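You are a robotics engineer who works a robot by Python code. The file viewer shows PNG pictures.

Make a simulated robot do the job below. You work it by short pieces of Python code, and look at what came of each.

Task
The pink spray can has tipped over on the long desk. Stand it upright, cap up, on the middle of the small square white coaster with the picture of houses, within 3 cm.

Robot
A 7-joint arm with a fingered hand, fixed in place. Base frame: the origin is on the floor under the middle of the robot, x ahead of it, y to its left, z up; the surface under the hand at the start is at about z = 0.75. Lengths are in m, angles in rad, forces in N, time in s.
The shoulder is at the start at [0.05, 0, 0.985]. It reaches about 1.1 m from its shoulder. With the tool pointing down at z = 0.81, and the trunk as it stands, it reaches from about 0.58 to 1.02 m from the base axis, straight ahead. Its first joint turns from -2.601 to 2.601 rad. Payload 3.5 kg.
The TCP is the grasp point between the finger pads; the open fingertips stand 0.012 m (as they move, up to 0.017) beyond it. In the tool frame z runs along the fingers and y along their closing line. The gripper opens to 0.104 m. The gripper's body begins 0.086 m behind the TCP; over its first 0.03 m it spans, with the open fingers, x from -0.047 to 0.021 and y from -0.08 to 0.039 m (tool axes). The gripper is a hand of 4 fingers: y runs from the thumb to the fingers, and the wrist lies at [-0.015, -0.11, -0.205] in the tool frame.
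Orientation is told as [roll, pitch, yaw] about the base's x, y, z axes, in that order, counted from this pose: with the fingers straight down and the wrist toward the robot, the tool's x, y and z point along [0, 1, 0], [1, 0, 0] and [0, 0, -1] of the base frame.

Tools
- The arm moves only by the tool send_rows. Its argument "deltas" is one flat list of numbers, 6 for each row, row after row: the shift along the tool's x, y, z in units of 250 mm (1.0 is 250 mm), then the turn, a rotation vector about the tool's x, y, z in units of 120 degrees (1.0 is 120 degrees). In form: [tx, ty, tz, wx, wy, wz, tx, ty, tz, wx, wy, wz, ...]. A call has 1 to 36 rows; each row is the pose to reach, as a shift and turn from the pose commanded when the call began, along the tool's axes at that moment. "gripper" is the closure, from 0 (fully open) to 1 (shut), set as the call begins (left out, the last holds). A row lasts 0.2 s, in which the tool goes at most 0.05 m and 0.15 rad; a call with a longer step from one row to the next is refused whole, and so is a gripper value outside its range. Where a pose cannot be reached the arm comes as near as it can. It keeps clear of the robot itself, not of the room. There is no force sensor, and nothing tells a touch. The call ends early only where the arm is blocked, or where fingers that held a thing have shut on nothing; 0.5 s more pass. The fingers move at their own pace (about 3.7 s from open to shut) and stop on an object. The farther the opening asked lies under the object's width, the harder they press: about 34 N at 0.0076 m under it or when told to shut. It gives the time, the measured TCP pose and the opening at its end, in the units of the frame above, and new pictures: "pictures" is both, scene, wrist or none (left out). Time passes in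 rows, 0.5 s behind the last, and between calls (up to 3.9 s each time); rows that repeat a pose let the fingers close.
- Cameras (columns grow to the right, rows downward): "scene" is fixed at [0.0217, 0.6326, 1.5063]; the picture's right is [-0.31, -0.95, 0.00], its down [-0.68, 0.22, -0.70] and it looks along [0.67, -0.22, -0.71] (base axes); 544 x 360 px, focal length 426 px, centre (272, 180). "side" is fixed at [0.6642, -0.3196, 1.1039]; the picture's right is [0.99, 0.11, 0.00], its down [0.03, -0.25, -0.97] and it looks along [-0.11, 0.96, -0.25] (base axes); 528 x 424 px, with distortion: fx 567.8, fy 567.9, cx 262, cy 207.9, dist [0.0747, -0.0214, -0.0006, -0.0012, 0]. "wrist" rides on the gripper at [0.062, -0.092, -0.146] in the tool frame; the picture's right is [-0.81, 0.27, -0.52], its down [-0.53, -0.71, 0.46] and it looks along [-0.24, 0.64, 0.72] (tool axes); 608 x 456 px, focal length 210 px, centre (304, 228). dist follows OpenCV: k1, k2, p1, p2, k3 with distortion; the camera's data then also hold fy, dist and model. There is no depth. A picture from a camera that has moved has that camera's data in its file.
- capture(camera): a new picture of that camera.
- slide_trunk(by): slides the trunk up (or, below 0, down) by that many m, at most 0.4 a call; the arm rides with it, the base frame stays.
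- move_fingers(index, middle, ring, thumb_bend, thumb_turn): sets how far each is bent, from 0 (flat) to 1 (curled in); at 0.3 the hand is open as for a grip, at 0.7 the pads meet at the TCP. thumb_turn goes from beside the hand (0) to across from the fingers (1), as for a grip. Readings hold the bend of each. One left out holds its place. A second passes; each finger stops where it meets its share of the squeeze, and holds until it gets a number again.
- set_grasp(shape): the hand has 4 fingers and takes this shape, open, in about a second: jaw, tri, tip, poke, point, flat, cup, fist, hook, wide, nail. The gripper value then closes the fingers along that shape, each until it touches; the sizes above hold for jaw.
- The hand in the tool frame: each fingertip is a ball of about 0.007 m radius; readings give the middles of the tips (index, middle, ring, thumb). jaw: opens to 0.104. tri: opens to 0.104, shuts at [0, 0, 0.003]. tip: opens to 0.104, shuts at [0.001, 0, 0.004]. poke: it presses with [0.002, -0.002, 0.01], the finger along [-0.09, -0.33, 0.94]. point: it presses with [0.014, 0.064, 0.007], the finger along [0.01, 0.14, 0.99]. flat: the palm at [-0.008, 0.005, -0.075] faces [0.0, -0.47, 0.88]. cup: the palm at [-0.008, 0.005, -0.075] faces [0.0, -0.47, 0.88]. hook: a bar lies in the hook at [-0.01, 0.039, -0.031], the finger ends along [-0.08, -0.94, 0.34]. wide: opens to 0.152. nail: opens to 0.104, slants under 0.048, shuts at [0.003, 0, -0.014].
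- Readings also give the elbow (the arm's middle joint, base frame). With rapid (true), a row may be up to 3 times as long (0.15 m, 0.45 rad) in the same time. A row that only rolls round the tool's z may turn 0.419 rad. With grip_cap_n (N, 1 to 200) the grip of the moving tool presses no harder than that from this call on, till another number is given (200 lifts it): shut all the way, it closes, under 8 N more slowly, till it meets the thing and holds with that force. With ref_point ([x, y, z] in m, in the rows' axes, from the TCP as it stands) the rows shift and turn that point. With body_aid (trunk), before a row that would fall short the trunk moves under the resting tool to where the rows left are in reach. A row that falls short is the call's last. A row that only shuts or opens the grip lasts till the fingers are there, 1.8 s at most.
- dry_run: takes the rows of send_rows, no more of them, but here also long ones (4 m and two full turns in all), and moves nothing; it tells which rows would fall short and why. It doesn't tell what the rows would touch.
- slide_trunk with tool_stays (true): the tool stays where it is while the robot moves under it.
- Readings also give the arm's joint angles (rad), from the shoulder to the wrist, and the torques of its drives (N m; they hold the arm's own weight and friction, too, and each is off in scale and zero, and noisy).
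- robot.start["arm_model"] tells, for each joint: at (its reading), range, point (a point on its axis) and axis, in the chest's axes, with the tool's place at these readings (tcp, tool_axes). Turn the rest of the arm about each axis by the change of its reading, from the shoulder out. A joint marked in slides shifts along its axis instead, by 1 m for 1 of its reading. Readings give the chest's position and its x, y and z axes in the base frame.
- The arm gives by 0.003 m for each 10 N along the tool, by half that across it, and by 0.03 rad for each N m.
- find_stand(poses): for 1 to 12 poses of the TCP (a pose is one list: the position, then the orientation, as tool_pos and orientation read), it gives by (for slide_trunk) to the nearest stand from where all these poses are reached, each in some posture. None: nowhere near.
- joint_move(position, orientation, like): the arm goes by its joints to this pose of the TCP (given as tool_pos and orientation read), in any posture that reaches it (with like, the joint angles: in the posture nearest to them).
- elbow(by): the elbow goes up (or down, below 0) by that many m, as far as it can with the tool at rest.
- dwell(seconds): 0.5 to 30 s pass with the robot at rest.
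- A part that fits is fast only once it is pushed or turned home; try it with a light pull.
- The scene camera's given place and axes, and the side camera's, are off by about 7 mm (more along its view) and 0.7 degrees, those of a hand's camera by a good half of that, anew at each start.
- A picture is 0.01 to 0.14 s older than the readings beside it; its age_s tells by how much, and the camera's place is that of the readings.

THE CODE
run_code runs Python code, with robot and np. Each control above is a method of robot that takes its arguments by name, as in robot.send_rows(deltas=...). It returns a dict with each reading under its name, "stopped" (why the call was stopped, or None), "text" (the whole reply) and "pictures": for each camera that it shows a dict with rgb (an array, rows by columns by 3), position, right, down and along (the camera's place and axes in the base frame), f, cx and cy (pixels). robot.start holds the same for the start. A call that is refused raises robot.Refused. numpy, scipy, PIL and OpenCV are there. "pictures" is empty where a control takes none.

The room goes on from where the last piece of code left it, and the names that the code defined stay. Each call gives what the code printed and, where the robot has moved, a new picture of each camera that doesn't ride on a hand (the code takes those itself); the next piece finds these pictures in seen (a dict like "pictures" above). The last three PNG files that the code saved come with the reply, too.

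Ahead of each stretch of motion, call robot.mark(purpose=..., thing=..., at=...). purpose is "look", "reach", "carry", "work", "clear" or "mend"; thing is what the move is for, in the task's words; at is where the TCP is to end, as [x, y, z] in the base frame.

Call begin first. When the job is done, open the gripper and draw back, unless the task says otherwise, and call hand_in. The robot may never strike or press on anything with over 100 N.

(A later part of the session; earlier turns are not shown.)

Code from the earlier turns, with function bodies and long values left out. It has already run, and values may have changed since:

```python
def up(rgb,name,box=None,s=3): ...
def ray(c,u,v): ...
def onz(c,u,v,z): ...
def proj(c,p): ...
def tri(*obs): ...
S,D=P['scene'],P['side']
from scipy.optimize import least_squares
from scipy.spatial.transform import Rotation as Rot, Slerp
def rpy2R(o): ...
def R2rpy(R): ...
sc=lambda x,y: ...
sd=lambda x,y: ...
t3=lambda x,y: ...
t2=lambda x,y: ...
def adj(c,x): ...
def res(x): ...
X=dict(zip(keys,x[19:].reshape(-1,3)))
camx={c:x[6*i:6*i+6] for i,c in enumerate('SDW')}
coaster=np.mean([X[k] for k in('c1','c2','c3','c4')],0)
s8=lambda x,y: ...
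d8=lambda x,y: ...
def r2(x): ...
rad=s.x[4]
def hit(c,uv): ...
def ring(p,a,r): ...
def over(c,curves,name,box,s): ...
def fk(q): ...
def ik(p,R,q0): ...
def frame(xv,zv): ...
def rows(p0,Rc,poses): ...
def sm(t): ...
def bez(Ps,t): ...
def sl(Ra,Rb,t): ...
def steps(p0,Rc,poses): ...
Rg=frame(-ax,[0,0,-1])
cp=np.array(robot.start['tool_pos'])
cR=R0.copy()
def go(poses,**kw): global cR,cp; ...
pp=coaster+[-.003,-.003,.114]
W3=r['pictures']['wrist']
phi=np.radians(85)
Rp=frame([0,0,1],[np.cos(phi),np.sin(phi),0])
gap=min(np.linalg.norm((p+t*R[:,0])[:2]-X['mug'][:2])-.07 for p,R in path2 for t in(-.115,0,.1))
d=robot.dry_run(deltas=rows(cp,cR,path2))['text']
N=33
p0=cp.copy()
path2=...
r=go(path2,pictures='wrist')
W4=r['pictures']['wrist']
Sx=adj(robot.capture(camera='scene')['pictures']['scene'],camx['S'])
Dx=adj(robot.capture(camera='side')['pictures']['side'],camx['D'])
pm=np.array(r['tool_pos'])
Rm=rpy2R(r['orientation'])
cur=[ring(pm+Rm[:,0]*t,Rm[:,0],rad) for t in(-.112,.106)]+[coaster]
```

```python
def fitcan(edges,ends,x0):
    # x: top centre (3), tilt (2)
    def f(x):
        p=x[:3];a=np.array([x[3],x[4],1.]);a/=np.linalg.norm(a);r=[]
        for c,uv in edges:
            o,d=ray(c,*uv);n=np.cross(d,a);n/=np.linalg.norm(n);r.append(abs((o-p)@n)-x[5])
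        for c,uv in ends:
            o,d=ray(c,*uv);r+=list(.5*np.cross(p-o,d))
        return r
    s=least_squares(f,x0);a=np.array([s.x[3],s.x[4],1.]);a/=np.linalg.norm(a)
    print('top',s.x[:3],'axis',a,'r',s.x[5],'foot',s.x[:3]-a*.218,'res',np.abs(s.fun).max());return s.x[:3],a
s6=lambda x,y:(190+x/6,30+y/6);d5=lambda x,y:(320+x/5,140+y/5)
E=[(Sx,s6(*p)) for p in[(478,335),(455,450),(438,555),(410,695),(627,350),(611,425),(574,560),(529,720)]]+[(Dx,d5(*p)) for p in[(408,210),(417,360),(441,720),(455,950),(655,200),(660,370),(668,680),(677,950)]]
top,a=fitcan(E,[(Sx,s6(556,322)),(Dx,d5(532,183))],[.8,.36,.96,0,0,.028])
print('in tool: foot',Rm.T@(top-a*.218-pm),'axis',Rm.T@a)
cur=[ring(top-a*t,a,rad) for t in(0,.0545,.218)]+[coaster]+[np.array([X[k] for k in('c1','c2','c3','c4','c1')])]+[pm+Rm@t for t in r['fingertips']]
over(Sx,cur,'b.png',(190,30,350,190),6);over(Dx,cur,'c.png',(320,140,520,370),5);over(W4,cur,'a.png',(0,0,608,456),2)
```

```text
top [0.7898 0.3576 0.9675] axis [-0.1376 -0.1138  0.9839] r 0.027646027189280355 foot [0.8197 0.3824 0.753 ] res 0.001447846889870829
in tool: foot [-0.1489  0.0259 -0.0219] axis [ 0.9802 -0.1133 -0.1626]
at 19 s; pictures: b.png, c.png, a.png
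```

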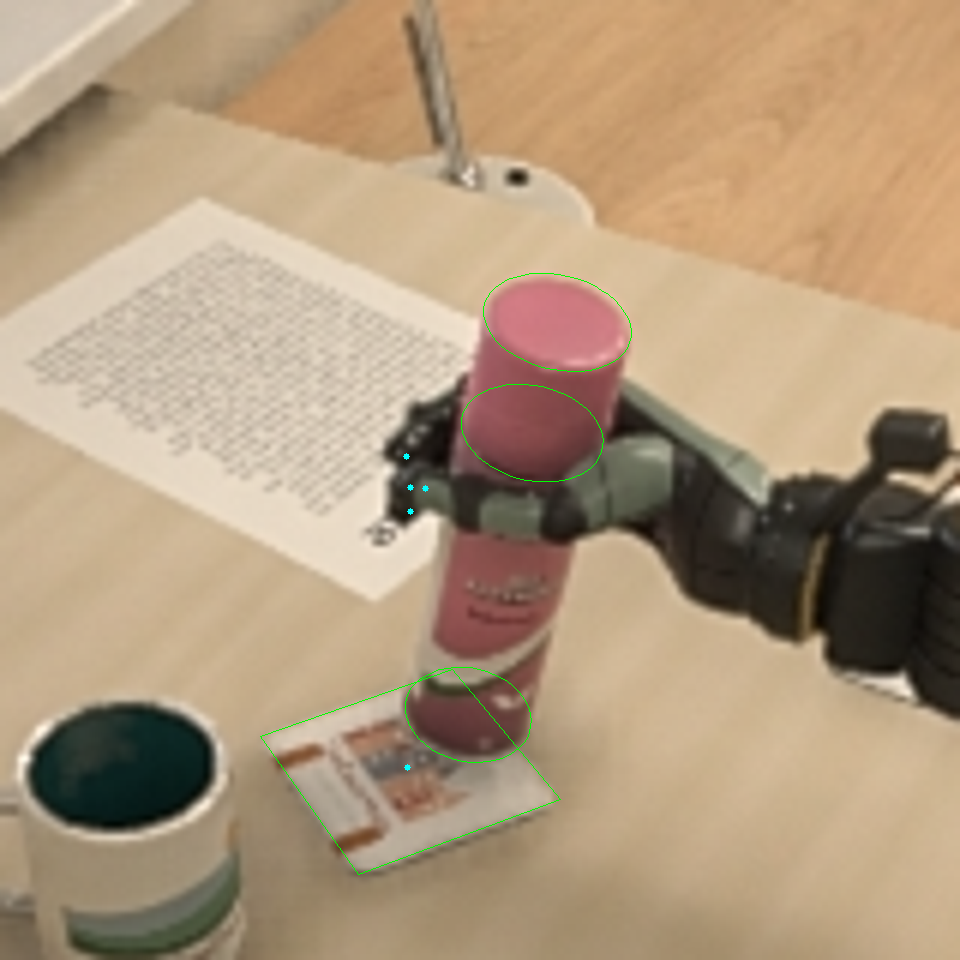

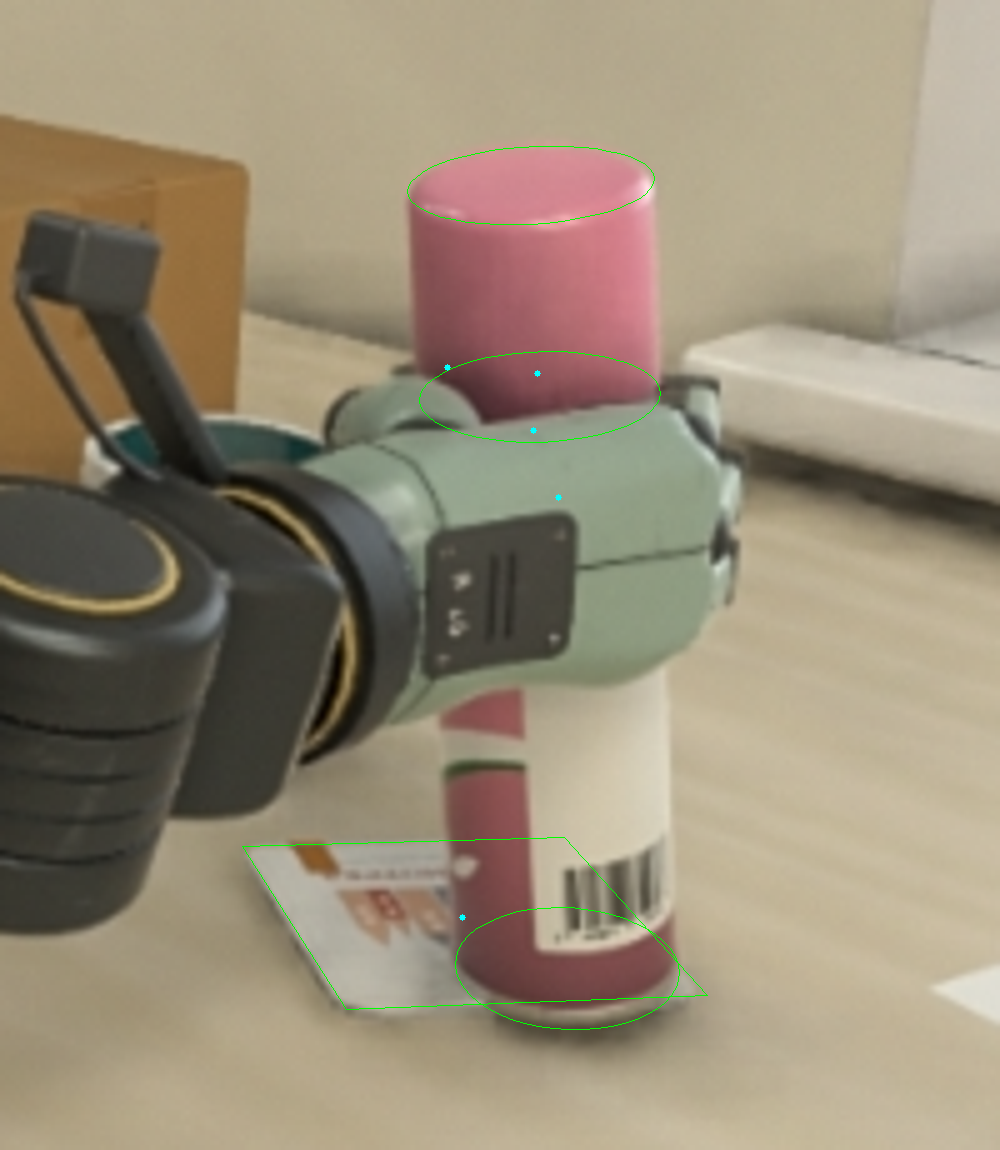

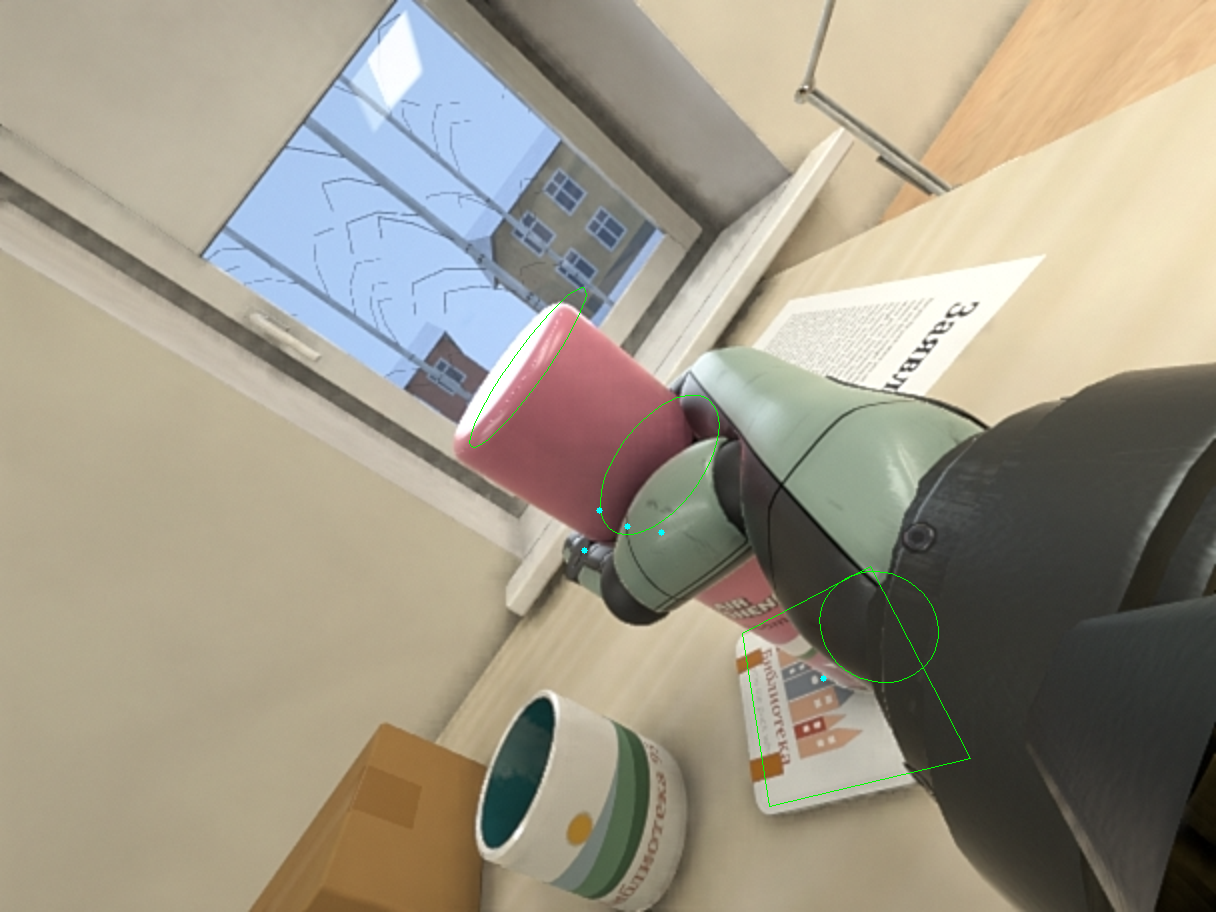

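```python
ft=Rm.T@(top-a*.218-pm);at_=Rm.T@a
def upright(R,at_):
    a=R@at_;v=np.cross(a,[0,0,1]);return Rot.from_rotvec(v/np.linalg.norm(v)*np.arccos(a[2])).as_matrix()@R
Ru=upright(Rm,at_);f0=pm+Rm@ft;f1=coaster+[0,0,.012]
path3=[((cp+pm)/2,sl(cR,Rm,.5)),(pm+[0,0,.002],Rm)]
n=10
for i in range(1,n+1):
    t=np.sin(i/n*np.pi/2)*.5+.5*sm(i/n);R=sl(Rm,Ru,sm(i/n));f=bez([f0+[0,0,.002],f0+[0,0,.025],f1+[0,0,.006],f1],t);path3.append((f-R@ft,R))
print(steps(cp,cR,path3),path3[-1],'wrist',path3[-1][0]+Ru@[-.015,-.11,-.205])
q=np.array(r['joint angles'])
for p,R in path3:q=ik(p,R,q);print(q)
d=robot.dry_run(deltas=rows(cp,cR,path3))['text'];print(d)
print([path3[-1][0]+Ru@t for t in r['fingertips']])
```

```text
(np.float64(0.009354025948833685), 0.026568977070691235) (array([0.7936, 0.463 , 0.9063]), array([[ 0.1266,  0.9891,  0.0745],
       [ 0.1524, -0.0936,  0.9839],
       [ 0.9802, -0.1133, -0.1626]])) wrist [0.6676 0.2693 0.9374]
[-0.3401  1.4157  0.131   0.131   1.8274 -0.5153 -0.3162]
[-0.3396  1.4325  0.1297  0.1297  1.7769 -0.5082 -0.2812]
[-0.3414  1.4426  0.1295  0.1295  1.7499 -0.5034 -0.252 ]
[-0.3475  1.4545  0.1295  0.1295  1.7031 -0.493  -0.2031]
[-0.358   1.4657  0.1299  0.1299  1.6429 -0.4788 -0.1412]
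[-0.3713  1.4752  0.1306  0.1306  1.5735 -0.4635 -0.0706]
[-0.3851  1.4827  0.1317  0.1317  1.499  -0.4502  0.0048]
[-0.3968  1.4886  0.133   0.133   1.4242 -0.4413  0.08  ]
[-0.4051  1.4933  0.1345  0.1345  1.3557 -0.4377  0.1488]
[-0.4097  1.4971  0.1359  0.1359  1.3    -0.4383  0.2045]
[-0.4116  1.4997  0.1369  0.1369  1.263  -0.4407  0.2414]
[-0.4121  1.5007  0.1373  0.1373  1.2496 -0.442   0.2547]
every row is in reach
fingertips at the last pose, as now bent (base frame): [[0.808, 0.463, 0.911], [0.804, 0.46, 0.896], [0.81, 0.456, 0.878], [0.784, 0.463, 0.915]]
[array([0.8061, 0.4635, 0.9103]), array([0.8039, 0.4605, 0.8955]), array([0.8088, 0.4567, 0.8776]), array([0.7835, 0.4629, 0.9146])]
at 19 s; pictures: scene, side
```

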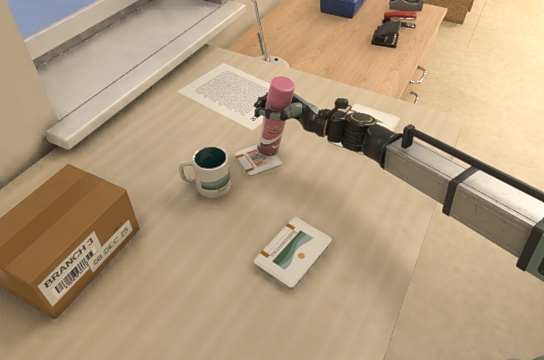

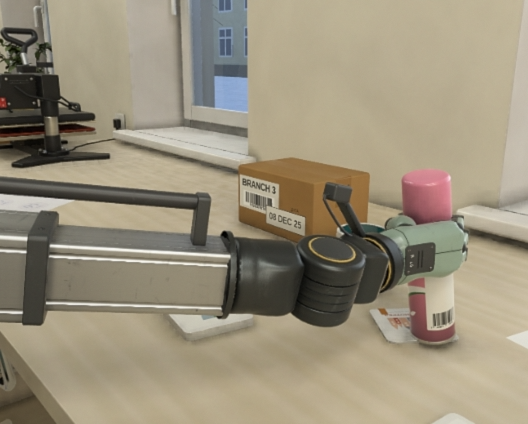

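```python
robot.mark(purpose='mend',thing='pink spray can',at=[float(v) for v in path3[-1][0]])
r=go(path3,pictures='wrist')
W5=r['pictures']['wrist']
Sx=adj(robot.capture(camera='scene')['pictures']['scene'],camx['S']);Dx=adj(robot.capture(camera='side')['pictures']['side'],camx['D'])
pm=np.array(r['tool_pos']);Rm=rpy2R(r['orientation']);print(cp,R2rpy(cR))
Z=np.array([0,0,1.])
cur=[ring(f1+Z*t,Z,rad) for t in(0,.218)]+[coaster]+[np.array([X[k] for k in('c1','c2','c3','c4','c1')])]
up(W5['rgb'],'a.png',s=2);over(Sx,cur,'b.png',(190,30,350,190),6);over(Dx,cur,'c.png',(320,140,520,370),5)
```

```text
time: 22.1
tool_pos: [0.7946, 0.4624, 0.9078]
orientation: [1.41, 0.109, -0.092]
gripper_width: 0.0274
shape: jaw
bend: [0.69, 0.7, 0.62, 0.58, 0.99]
fingertips: [[0.0053, 0.0144, 0.0], [-0.0097, 0.0117, 0.0001], [-0.0286, 0.0182, -0.0017], [0.0056, -0.0109, -0.0022]]
joint angles: [-0.408, 1.503, 0.136, 0.14, 1.26, -0.447, 0.244]
joint torques: [-0.93, 31.44, -1.25, -0.43, 0.45, 0.27, -0.03]
elbow: [0.5768, 0.2279, 0.9483]
joints allow a turn about the tool's z of: [2.793, 0.0]
trunk travel left (down, up): [-0.47, 0.24]
chest position: [-0.0001, 0.0011, 0.9851]
chest axes: [[1.0, 0.0, 0.0], [0.0, 1.0, -0.001], [0.0, 0.001, 1.0]]
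[0.7936 0.463  0.9063] [ 1.4064  0.1135 -0.0943]
at 22 s; pictures: scene, side, a.png, b.png, c.png
```

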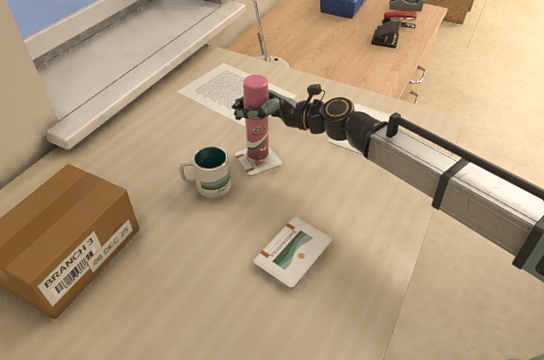

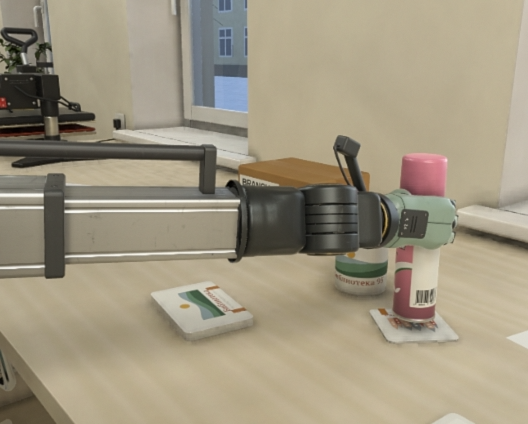

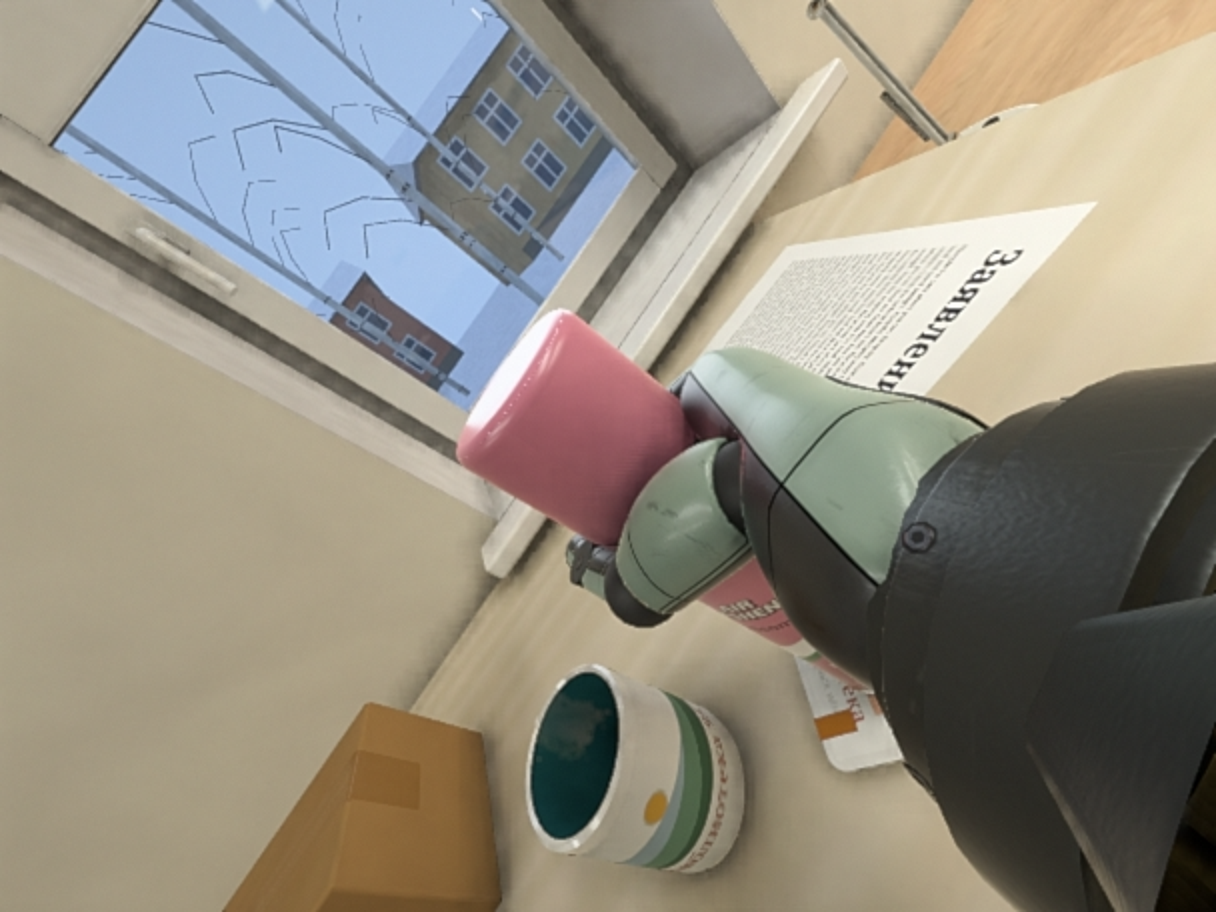

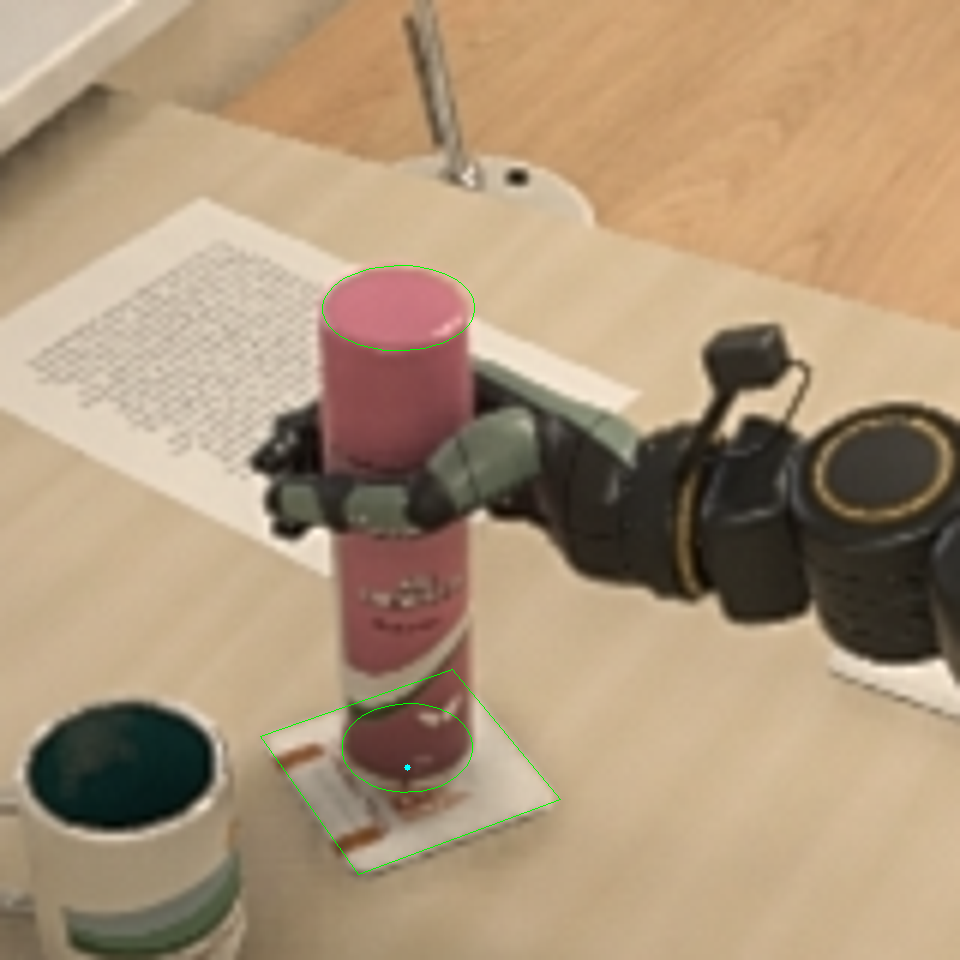

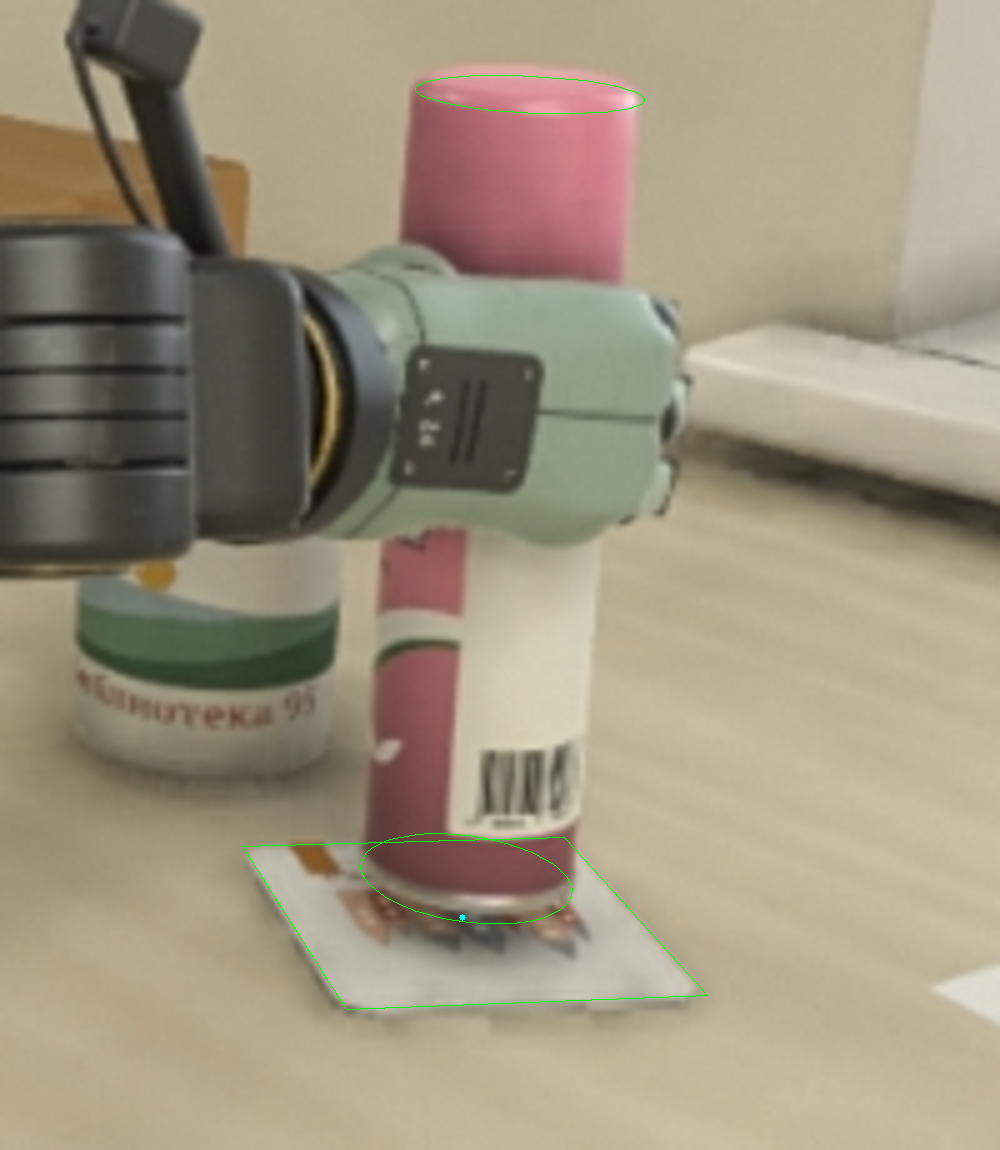

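```python
p0=cp.copy();p1=p0+[0,0,-.015]
robot.mark(purpose='carry',thing='pink spray can',at=[float(v) for v in p1])
r=go([(p0+(p1-p0)*np.sin(i/5*np.pi/2),cR) for i in range(1,6)]);print(cp)
Sx=adj(robot.capture(camera='scene')['pictures']['scene'],camx['S']);Dx=adj(robot.capture(camera='side')['pictures']['side'],camx['D'])
cur=[ring(coaster+Z*t,Z,rad) for t in(0,.218)]+[np.array([X[k] for k in('c1','c2','c3','c4','c1')])]
over(Sx,cur,'b.png',(190,30,350,190),6);over(Dx,cur,'c.png',(320,140,520,370),5)
```

```text
time: 23.4
tool_pos: [0.7953, 0.4637, 0.8929]
orientation: [1.402, 0.109, -0.093]
gripper_width: 0.0273
shape: jaw
bend: [0.69, 0.7, 0.63, 0.58, 0.98]
fingertips: [[0.0044, 0.0144, 0.0], [-0.011, 0.0114, 0.0], [-0.0283, 0.0184, -0.0012], [0.0064, -0.0108, -0.0023]]
joint angles: [-0.41, 1.484, 0.136, 0.14, 1.285, -0.44, 0.211]
joint torques: [-1.36, 25.81, -2.54, -0.53, 0.26, 0.24, -0.12]
elbow: [0.5772, 0.2264, 0.9348]
joints allow a turn about the tool's z of: [2.793, 0.0]
trunk travel left (down, up): [-0.47, 0.24]
chest position: [-0.0003, 0.0009, 0.9851]
chest axes: [[1.0, 0.0, 0.0002], [0.0, 1.0, -0.0008], [-0.0002, 0.0008, 1.0]]
[0.7936 0.463  0.8913]
at 23 s; pictures: scene, side, b.png, c.png
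```

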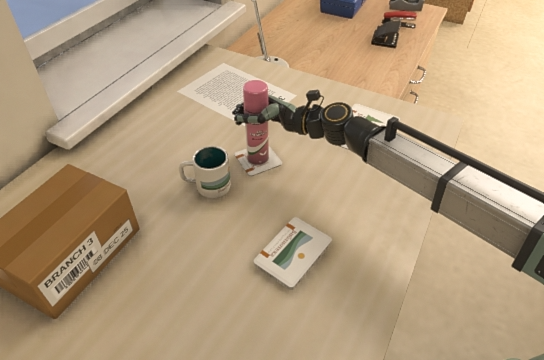

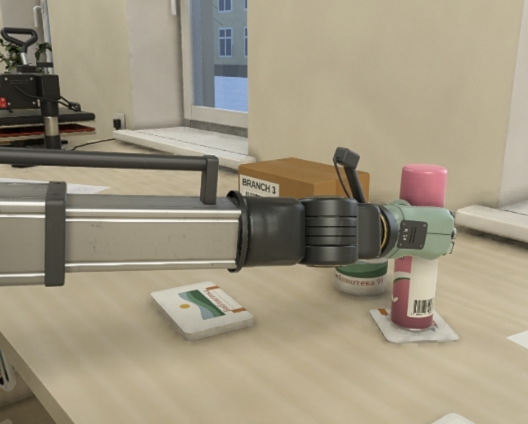

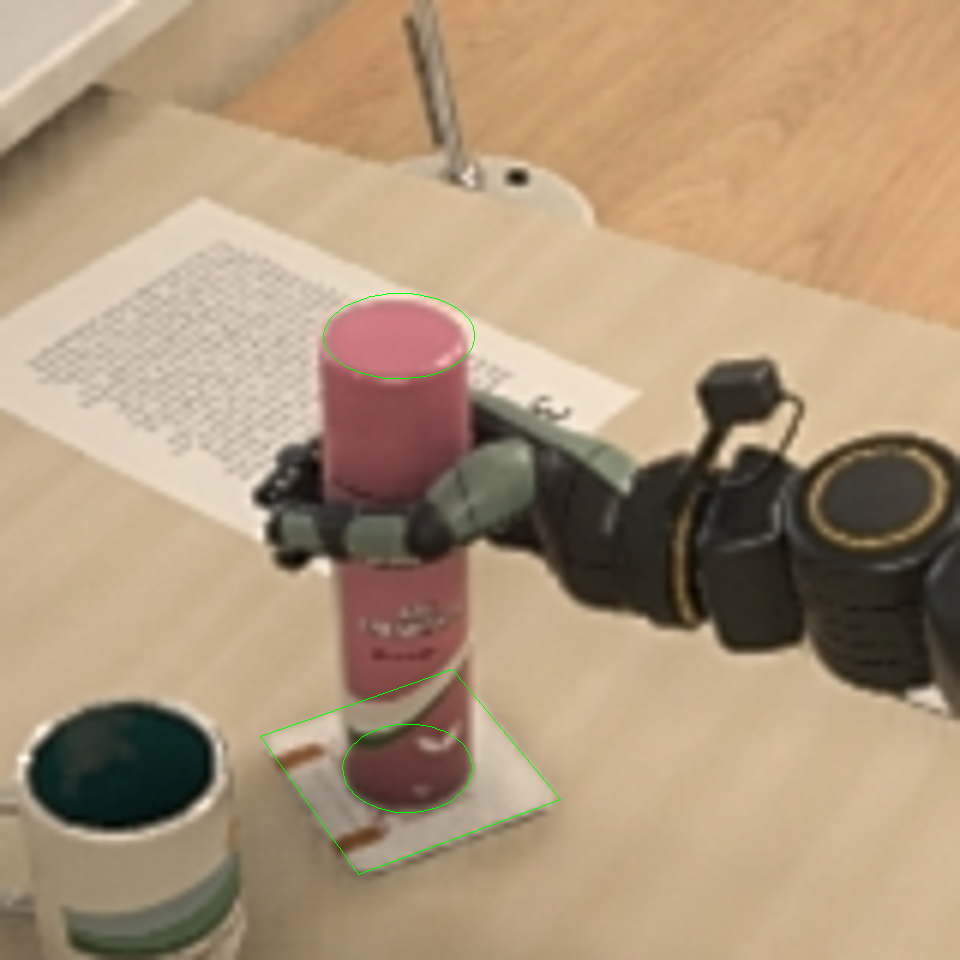

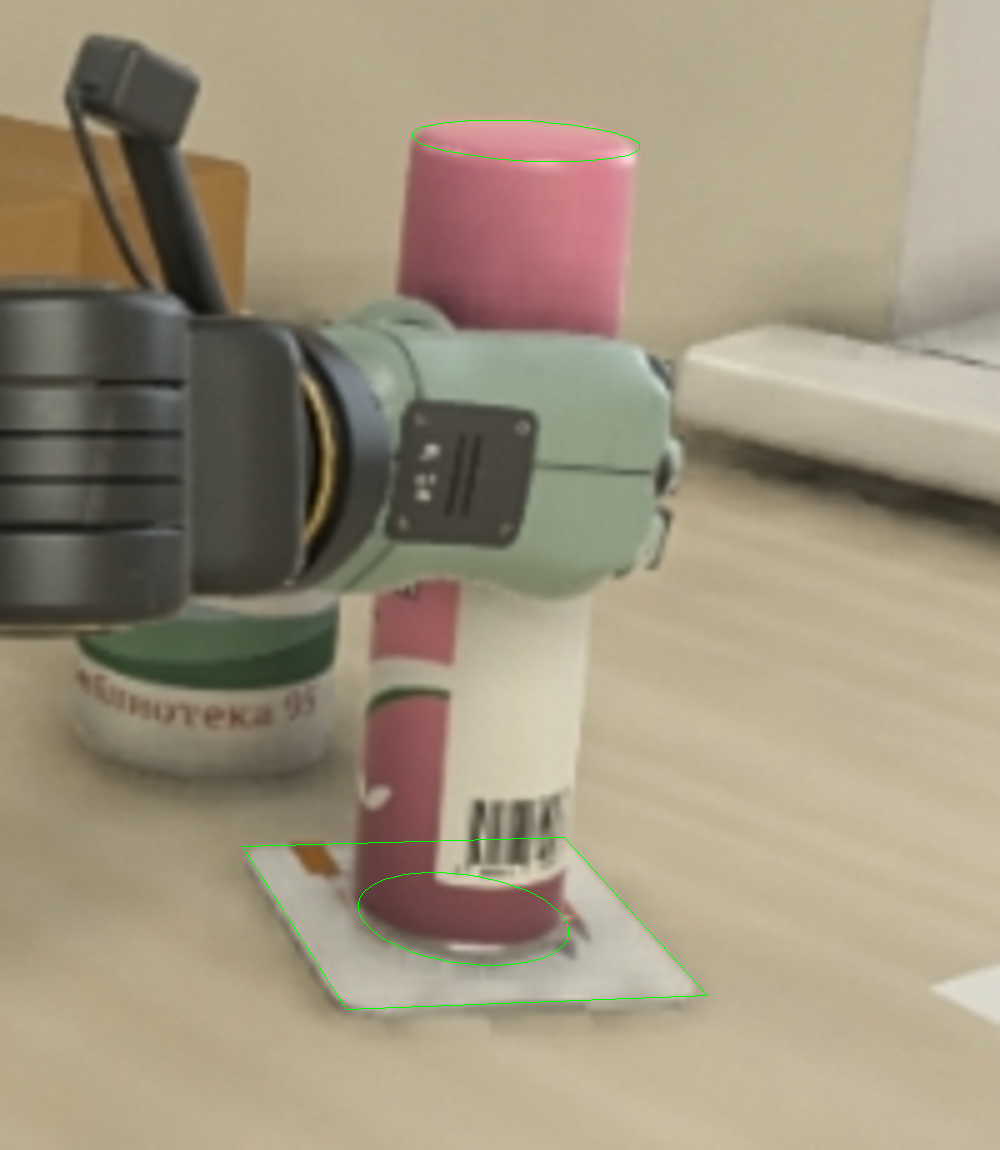

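```python
zh=cR[:,2].copy();zh[2]=0;zh/=np.linalg.norm(zh);yh=np.cross(zh,Z)
pend=cp-zh*.16+yh*.006+Z*.06
robot.mark(purpose='clear',thing='pink spray can',at=[float(v) for v in pend])
r=go([(cp.copy(),cR)]*2,gripper=0,pictures='wrist')
Sx=adj(robot.capture(camera='scene')['pictures']['scene'],camx['S']);Dx=adj(robot.capture(camera='side')['pictures']['side'],camx['D'])
up(r['pictures']['wrist']['rgb'],'a.png',s=2);over(Sx,cur,'b.png',(190,30,350,190),6);over(Dx,cur,'c.png',(320,140,520,370),5)
p0=cp.copy()
path4=[(bez([p0,p0-zh*.06+yh*.006,p0-zh*.12+yh*.006+Z*.01,pend],sm(i/10)),cR) for i in range(1,11)]
print(steps(cp,cR,path4),robot.dry_run(deltas=rows(cp,cR,path4))['text'])
```

```text
time: 28.8
tool_pos: [0.7945, 0.462, 0.8922]
orientation: [1.403, 0.114, -0.093]
gripper_width: 0.0913
shape: jaw
bend: [0.31, 0.3, 0.3, 0.38, 0.97]
fingertips: [[0.0063, 0.0576, 0.0025], [-0.0108, 0.059, 0.0035], [-0.0283, 0.0595, 0.0006], [0.0007, -0.0554, 0.0018]]
joint angles: [-0.408, 1.482, 0.136, 0.14, 1.292, -0.442, 0.209]
joint torques: [-1.95, 27.86, -1.83, 0.74, 0.19, 0.31, -0.08]
elbow: [0.5768, 0.2306, 0.9333]
joints allow a turn about the tool's z of: [2.793, 0.0]
trunk travel left (down, up): [-0.47, 0.24]
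chest position: [-0.0003, 0.0009, 0.9851]
chest axes: [[1.0, 0.0, 0.0002], [0.0, 1.0, -0.0008], [-0.0002, 0.0008, 1.0]]
(np.float64(0.025790252865874927), 0.0) every row is in reach
fingertips at the last pose, as now bent (base frame): [[0.847, 0.301, 0.951], [0.846, 0.3, 0.934], [0.844, 0.293, 0.918], [0.734, 0.31, 0.959]]
at 30 s; pictures: scene, side, a.png, b.png, c.png
```

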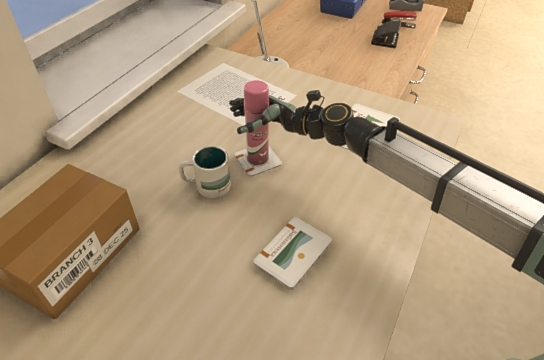

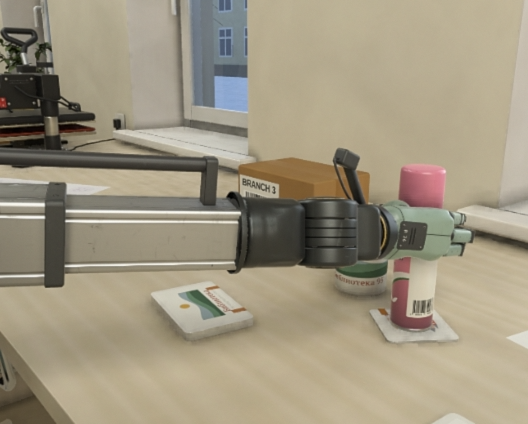

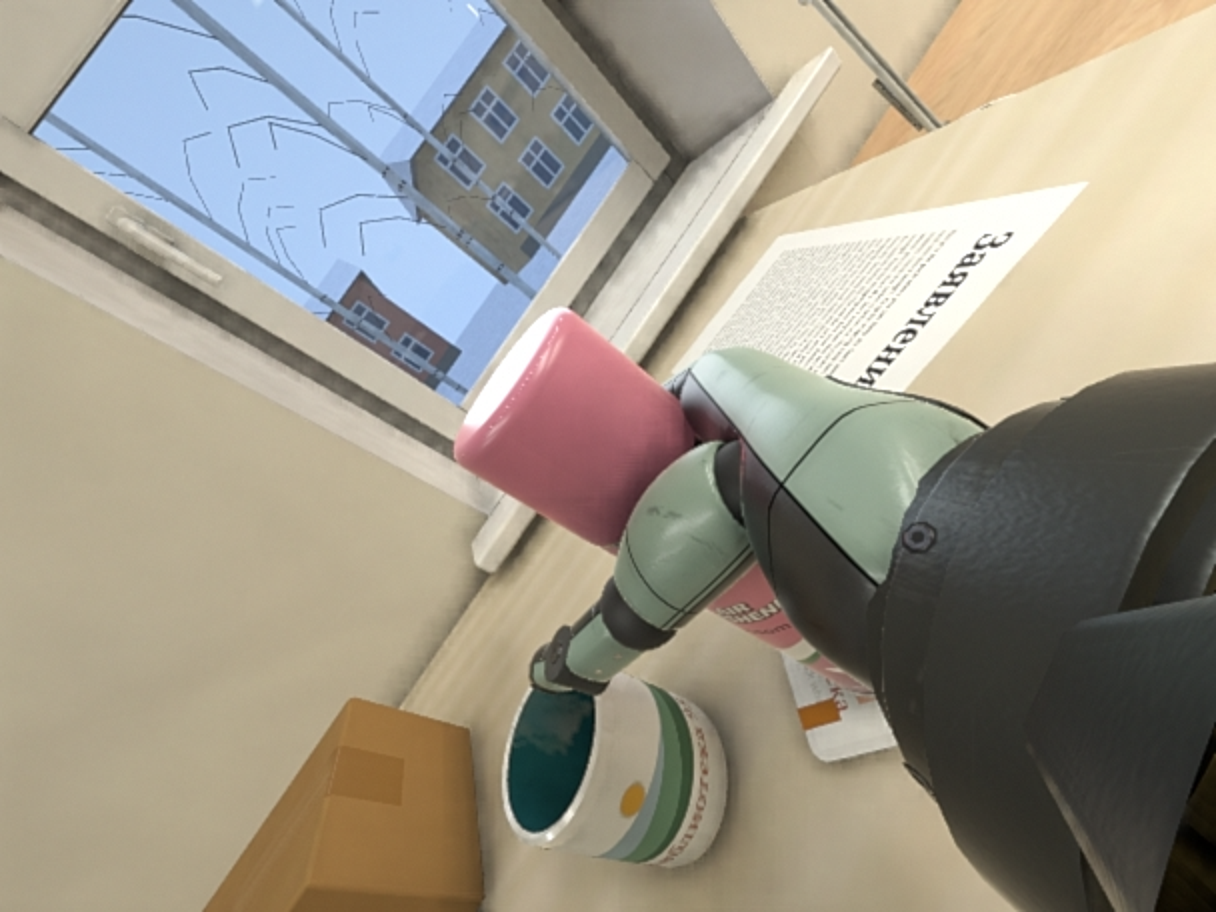

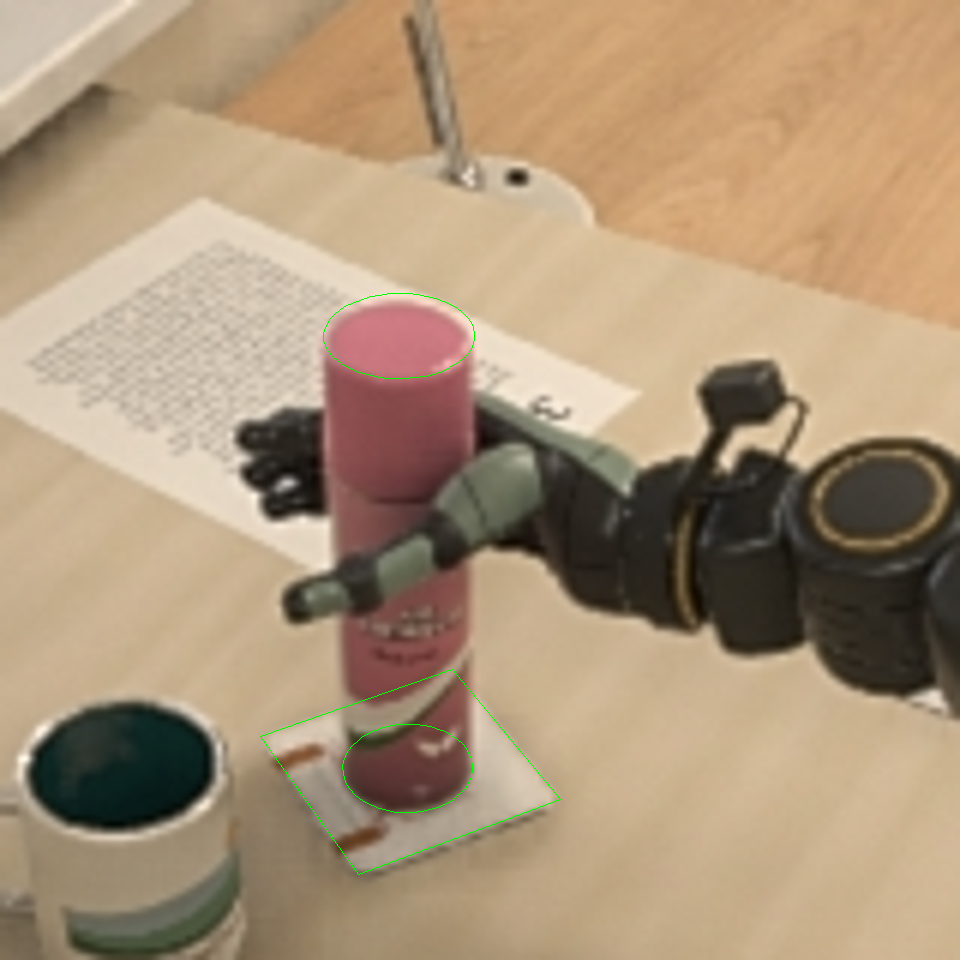

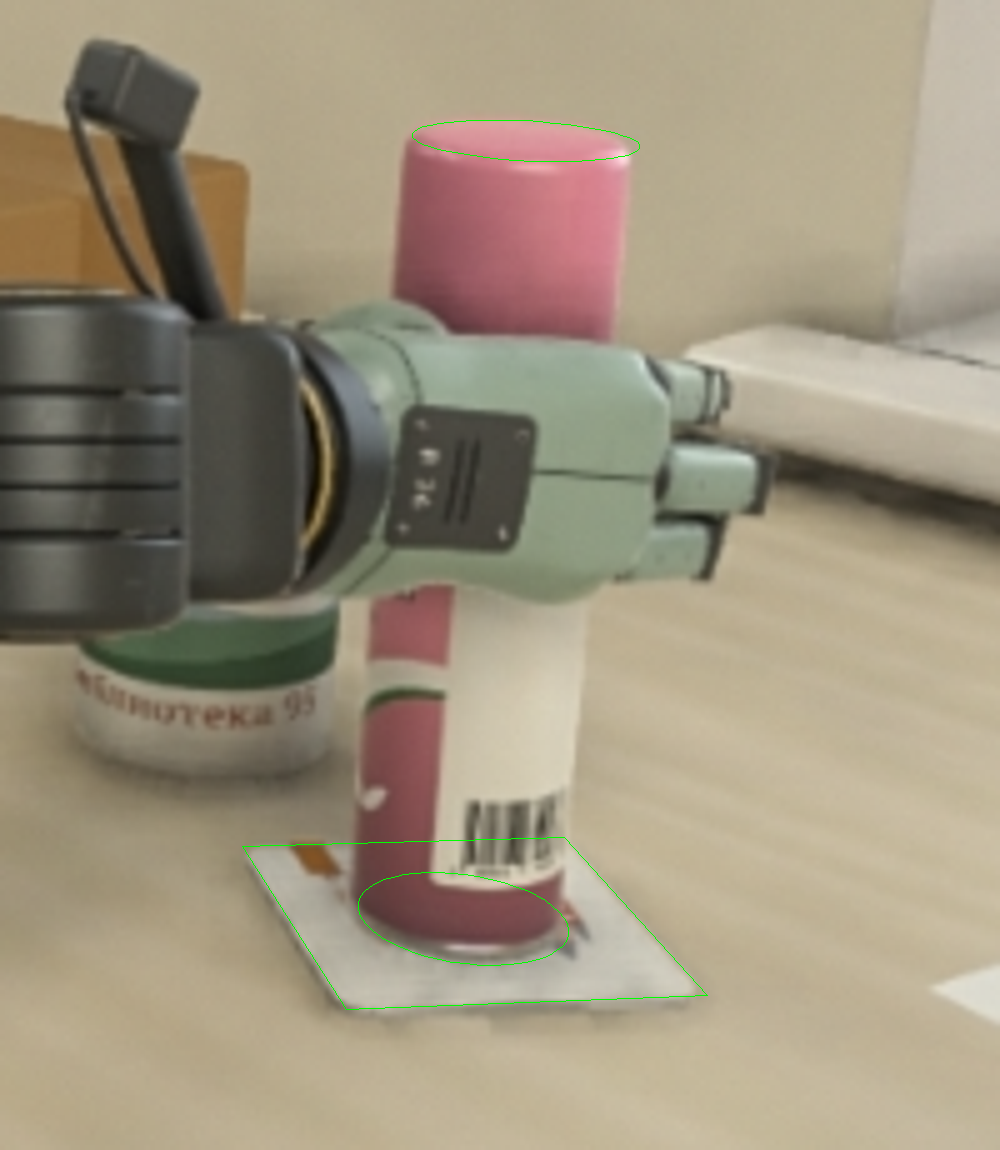

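```python
robot.mark(purpose='clear',thing='pink spray can',at=[float(v) for v in pend])
r=go(path4,pictures='wrist')
Sx=adj(robot.capture(camera='scene')['pictures']['scene'],camx['S']);Dx=adj(robot.capture(camera='side')['pictures']['side'],camx['D'])
up(r['pictures']['wrist']['rgb'],'a.png',s=2);over(Sx,cur,'b.png',(190,30,350,190),6)
up((Sx['rgb']//2+S['rgb']//2),'c.png',s=2)
```

```text
time: 32.1
tool_pos: [0.7886, 0.3036, 0.9529]
orientation: [1.401, 0.114, -0.093]
gripper_width: 0.0955
shape: jaw
bend: [0.31, 0.3, 0.3, 0.34, 0.97]
fingertips: [[0.0063, 0.0576, 0.0025], [-0.0108, 0.059, 0.0035], [-0.0283, 0.0595, 0.0006], [0.0009, -0.0593, 0.0017]]
joint angles: [-0.175, 1.571, 0.11, 0.113, 1.253, -0.691, 0.239]
joint torques: [-0.86, 25.38, 2.88, 3.14, 0.45, 0.14, -0.03]
elbow: [0.5629, 0.0882, 0.9845]
joints allow a turn about the tool's z of: [2.618, -2.967]
trunk travel left (down, up): [-0.47, 0.24]
chest position: [-0.0003, 0.0007, 0.9851]
chest axes: [[1.0, 0.0, 0.0003], [0.0, 1.0, -0.0006], [-0.0003, 0.0006, 1.0]]
at 32 s; pictures: scene, side, a.png, b.png, c.png
```

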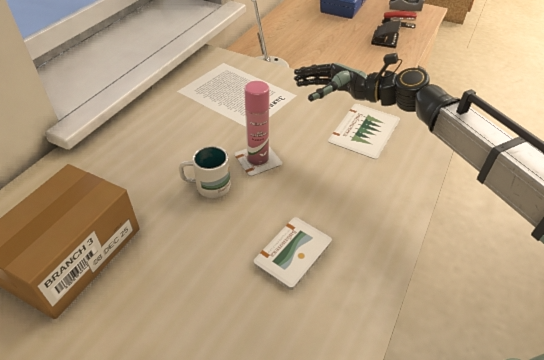

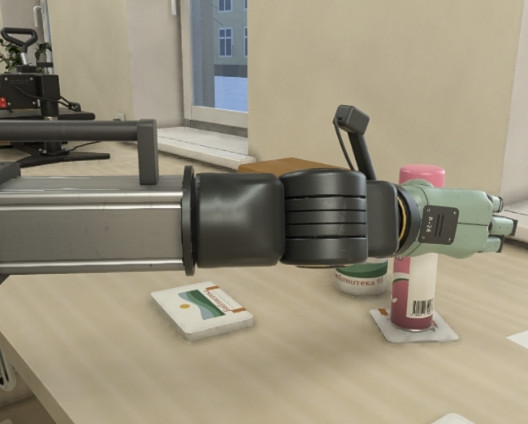

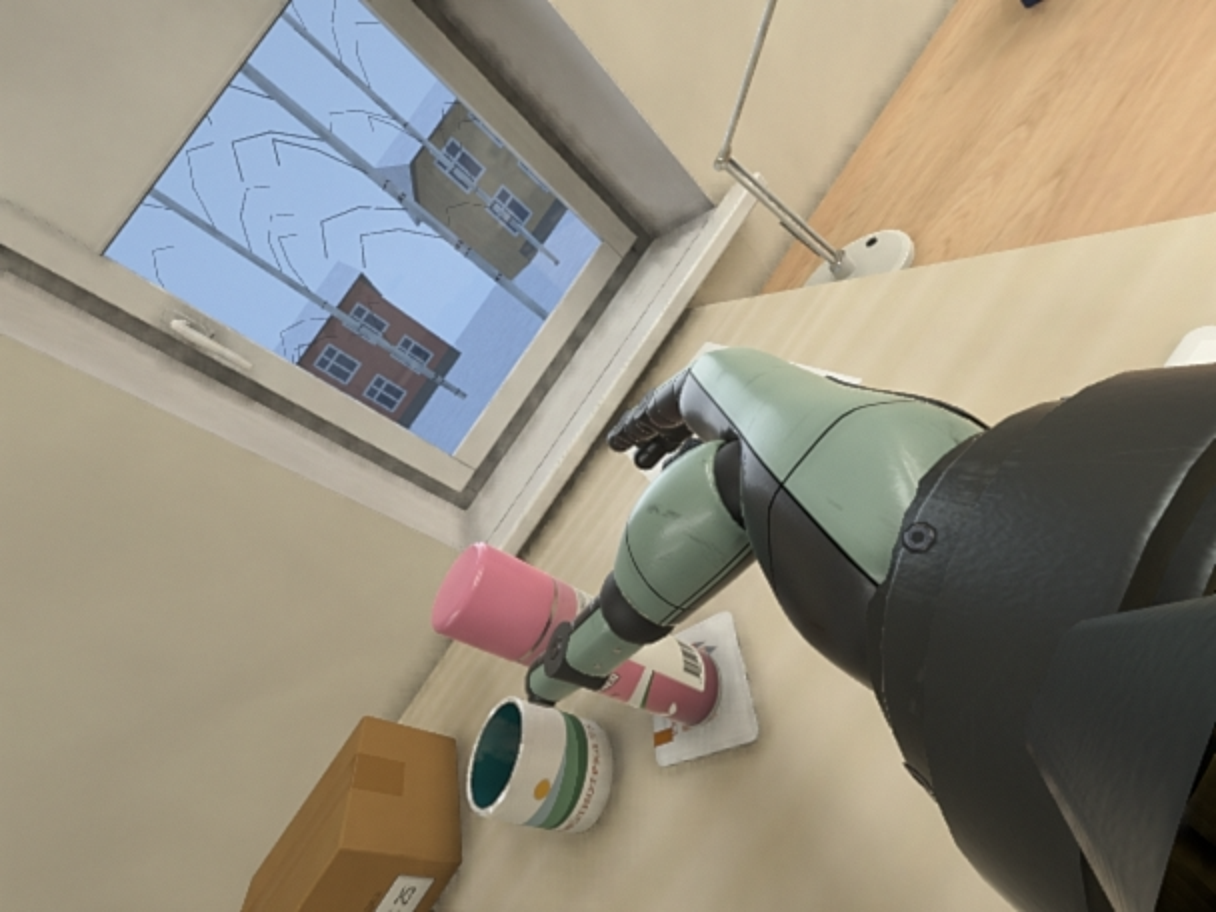

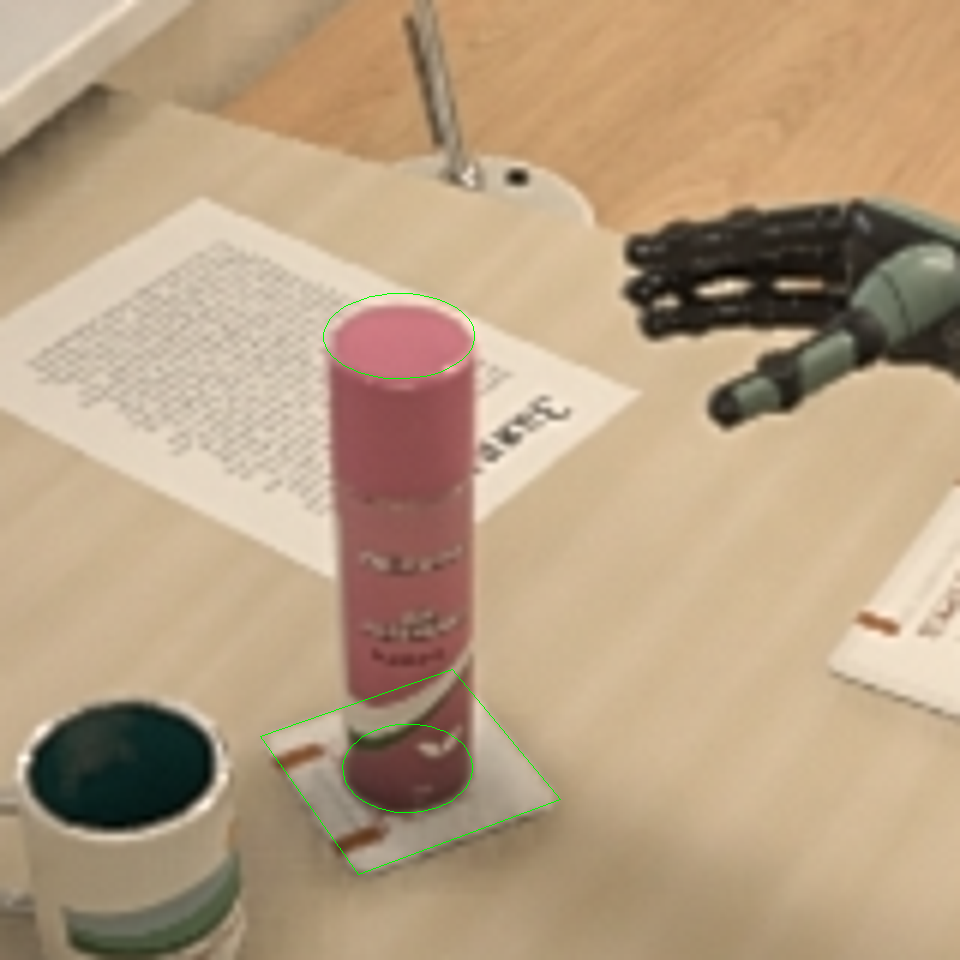

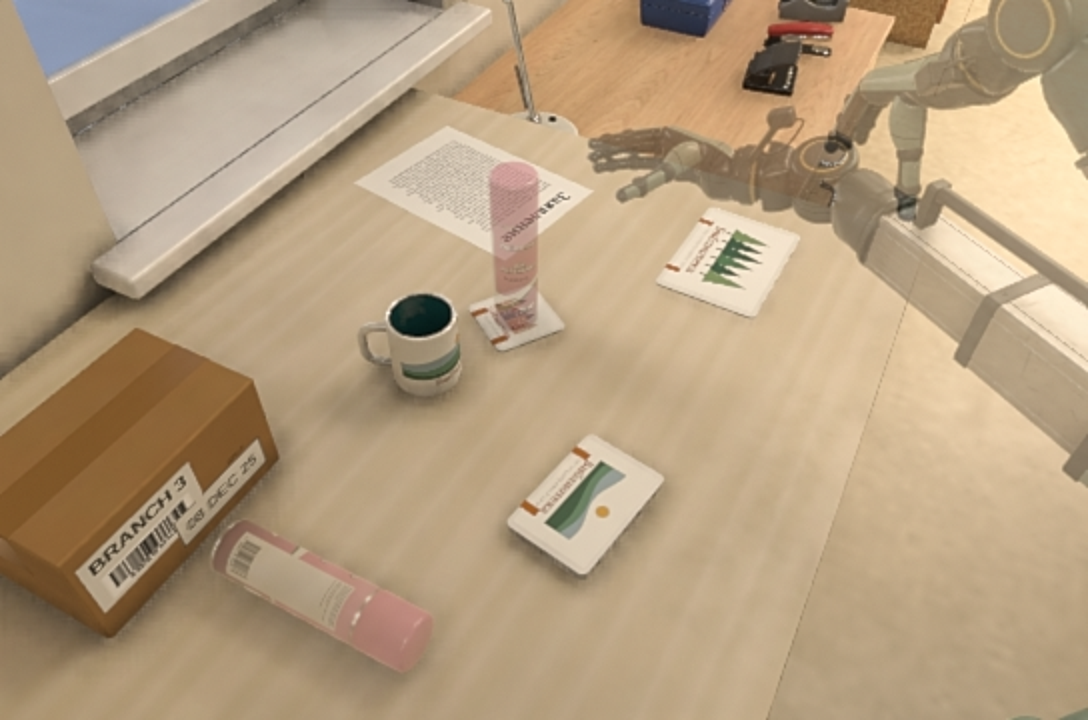

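Request:
hand_in()

```text
Handed in.
```

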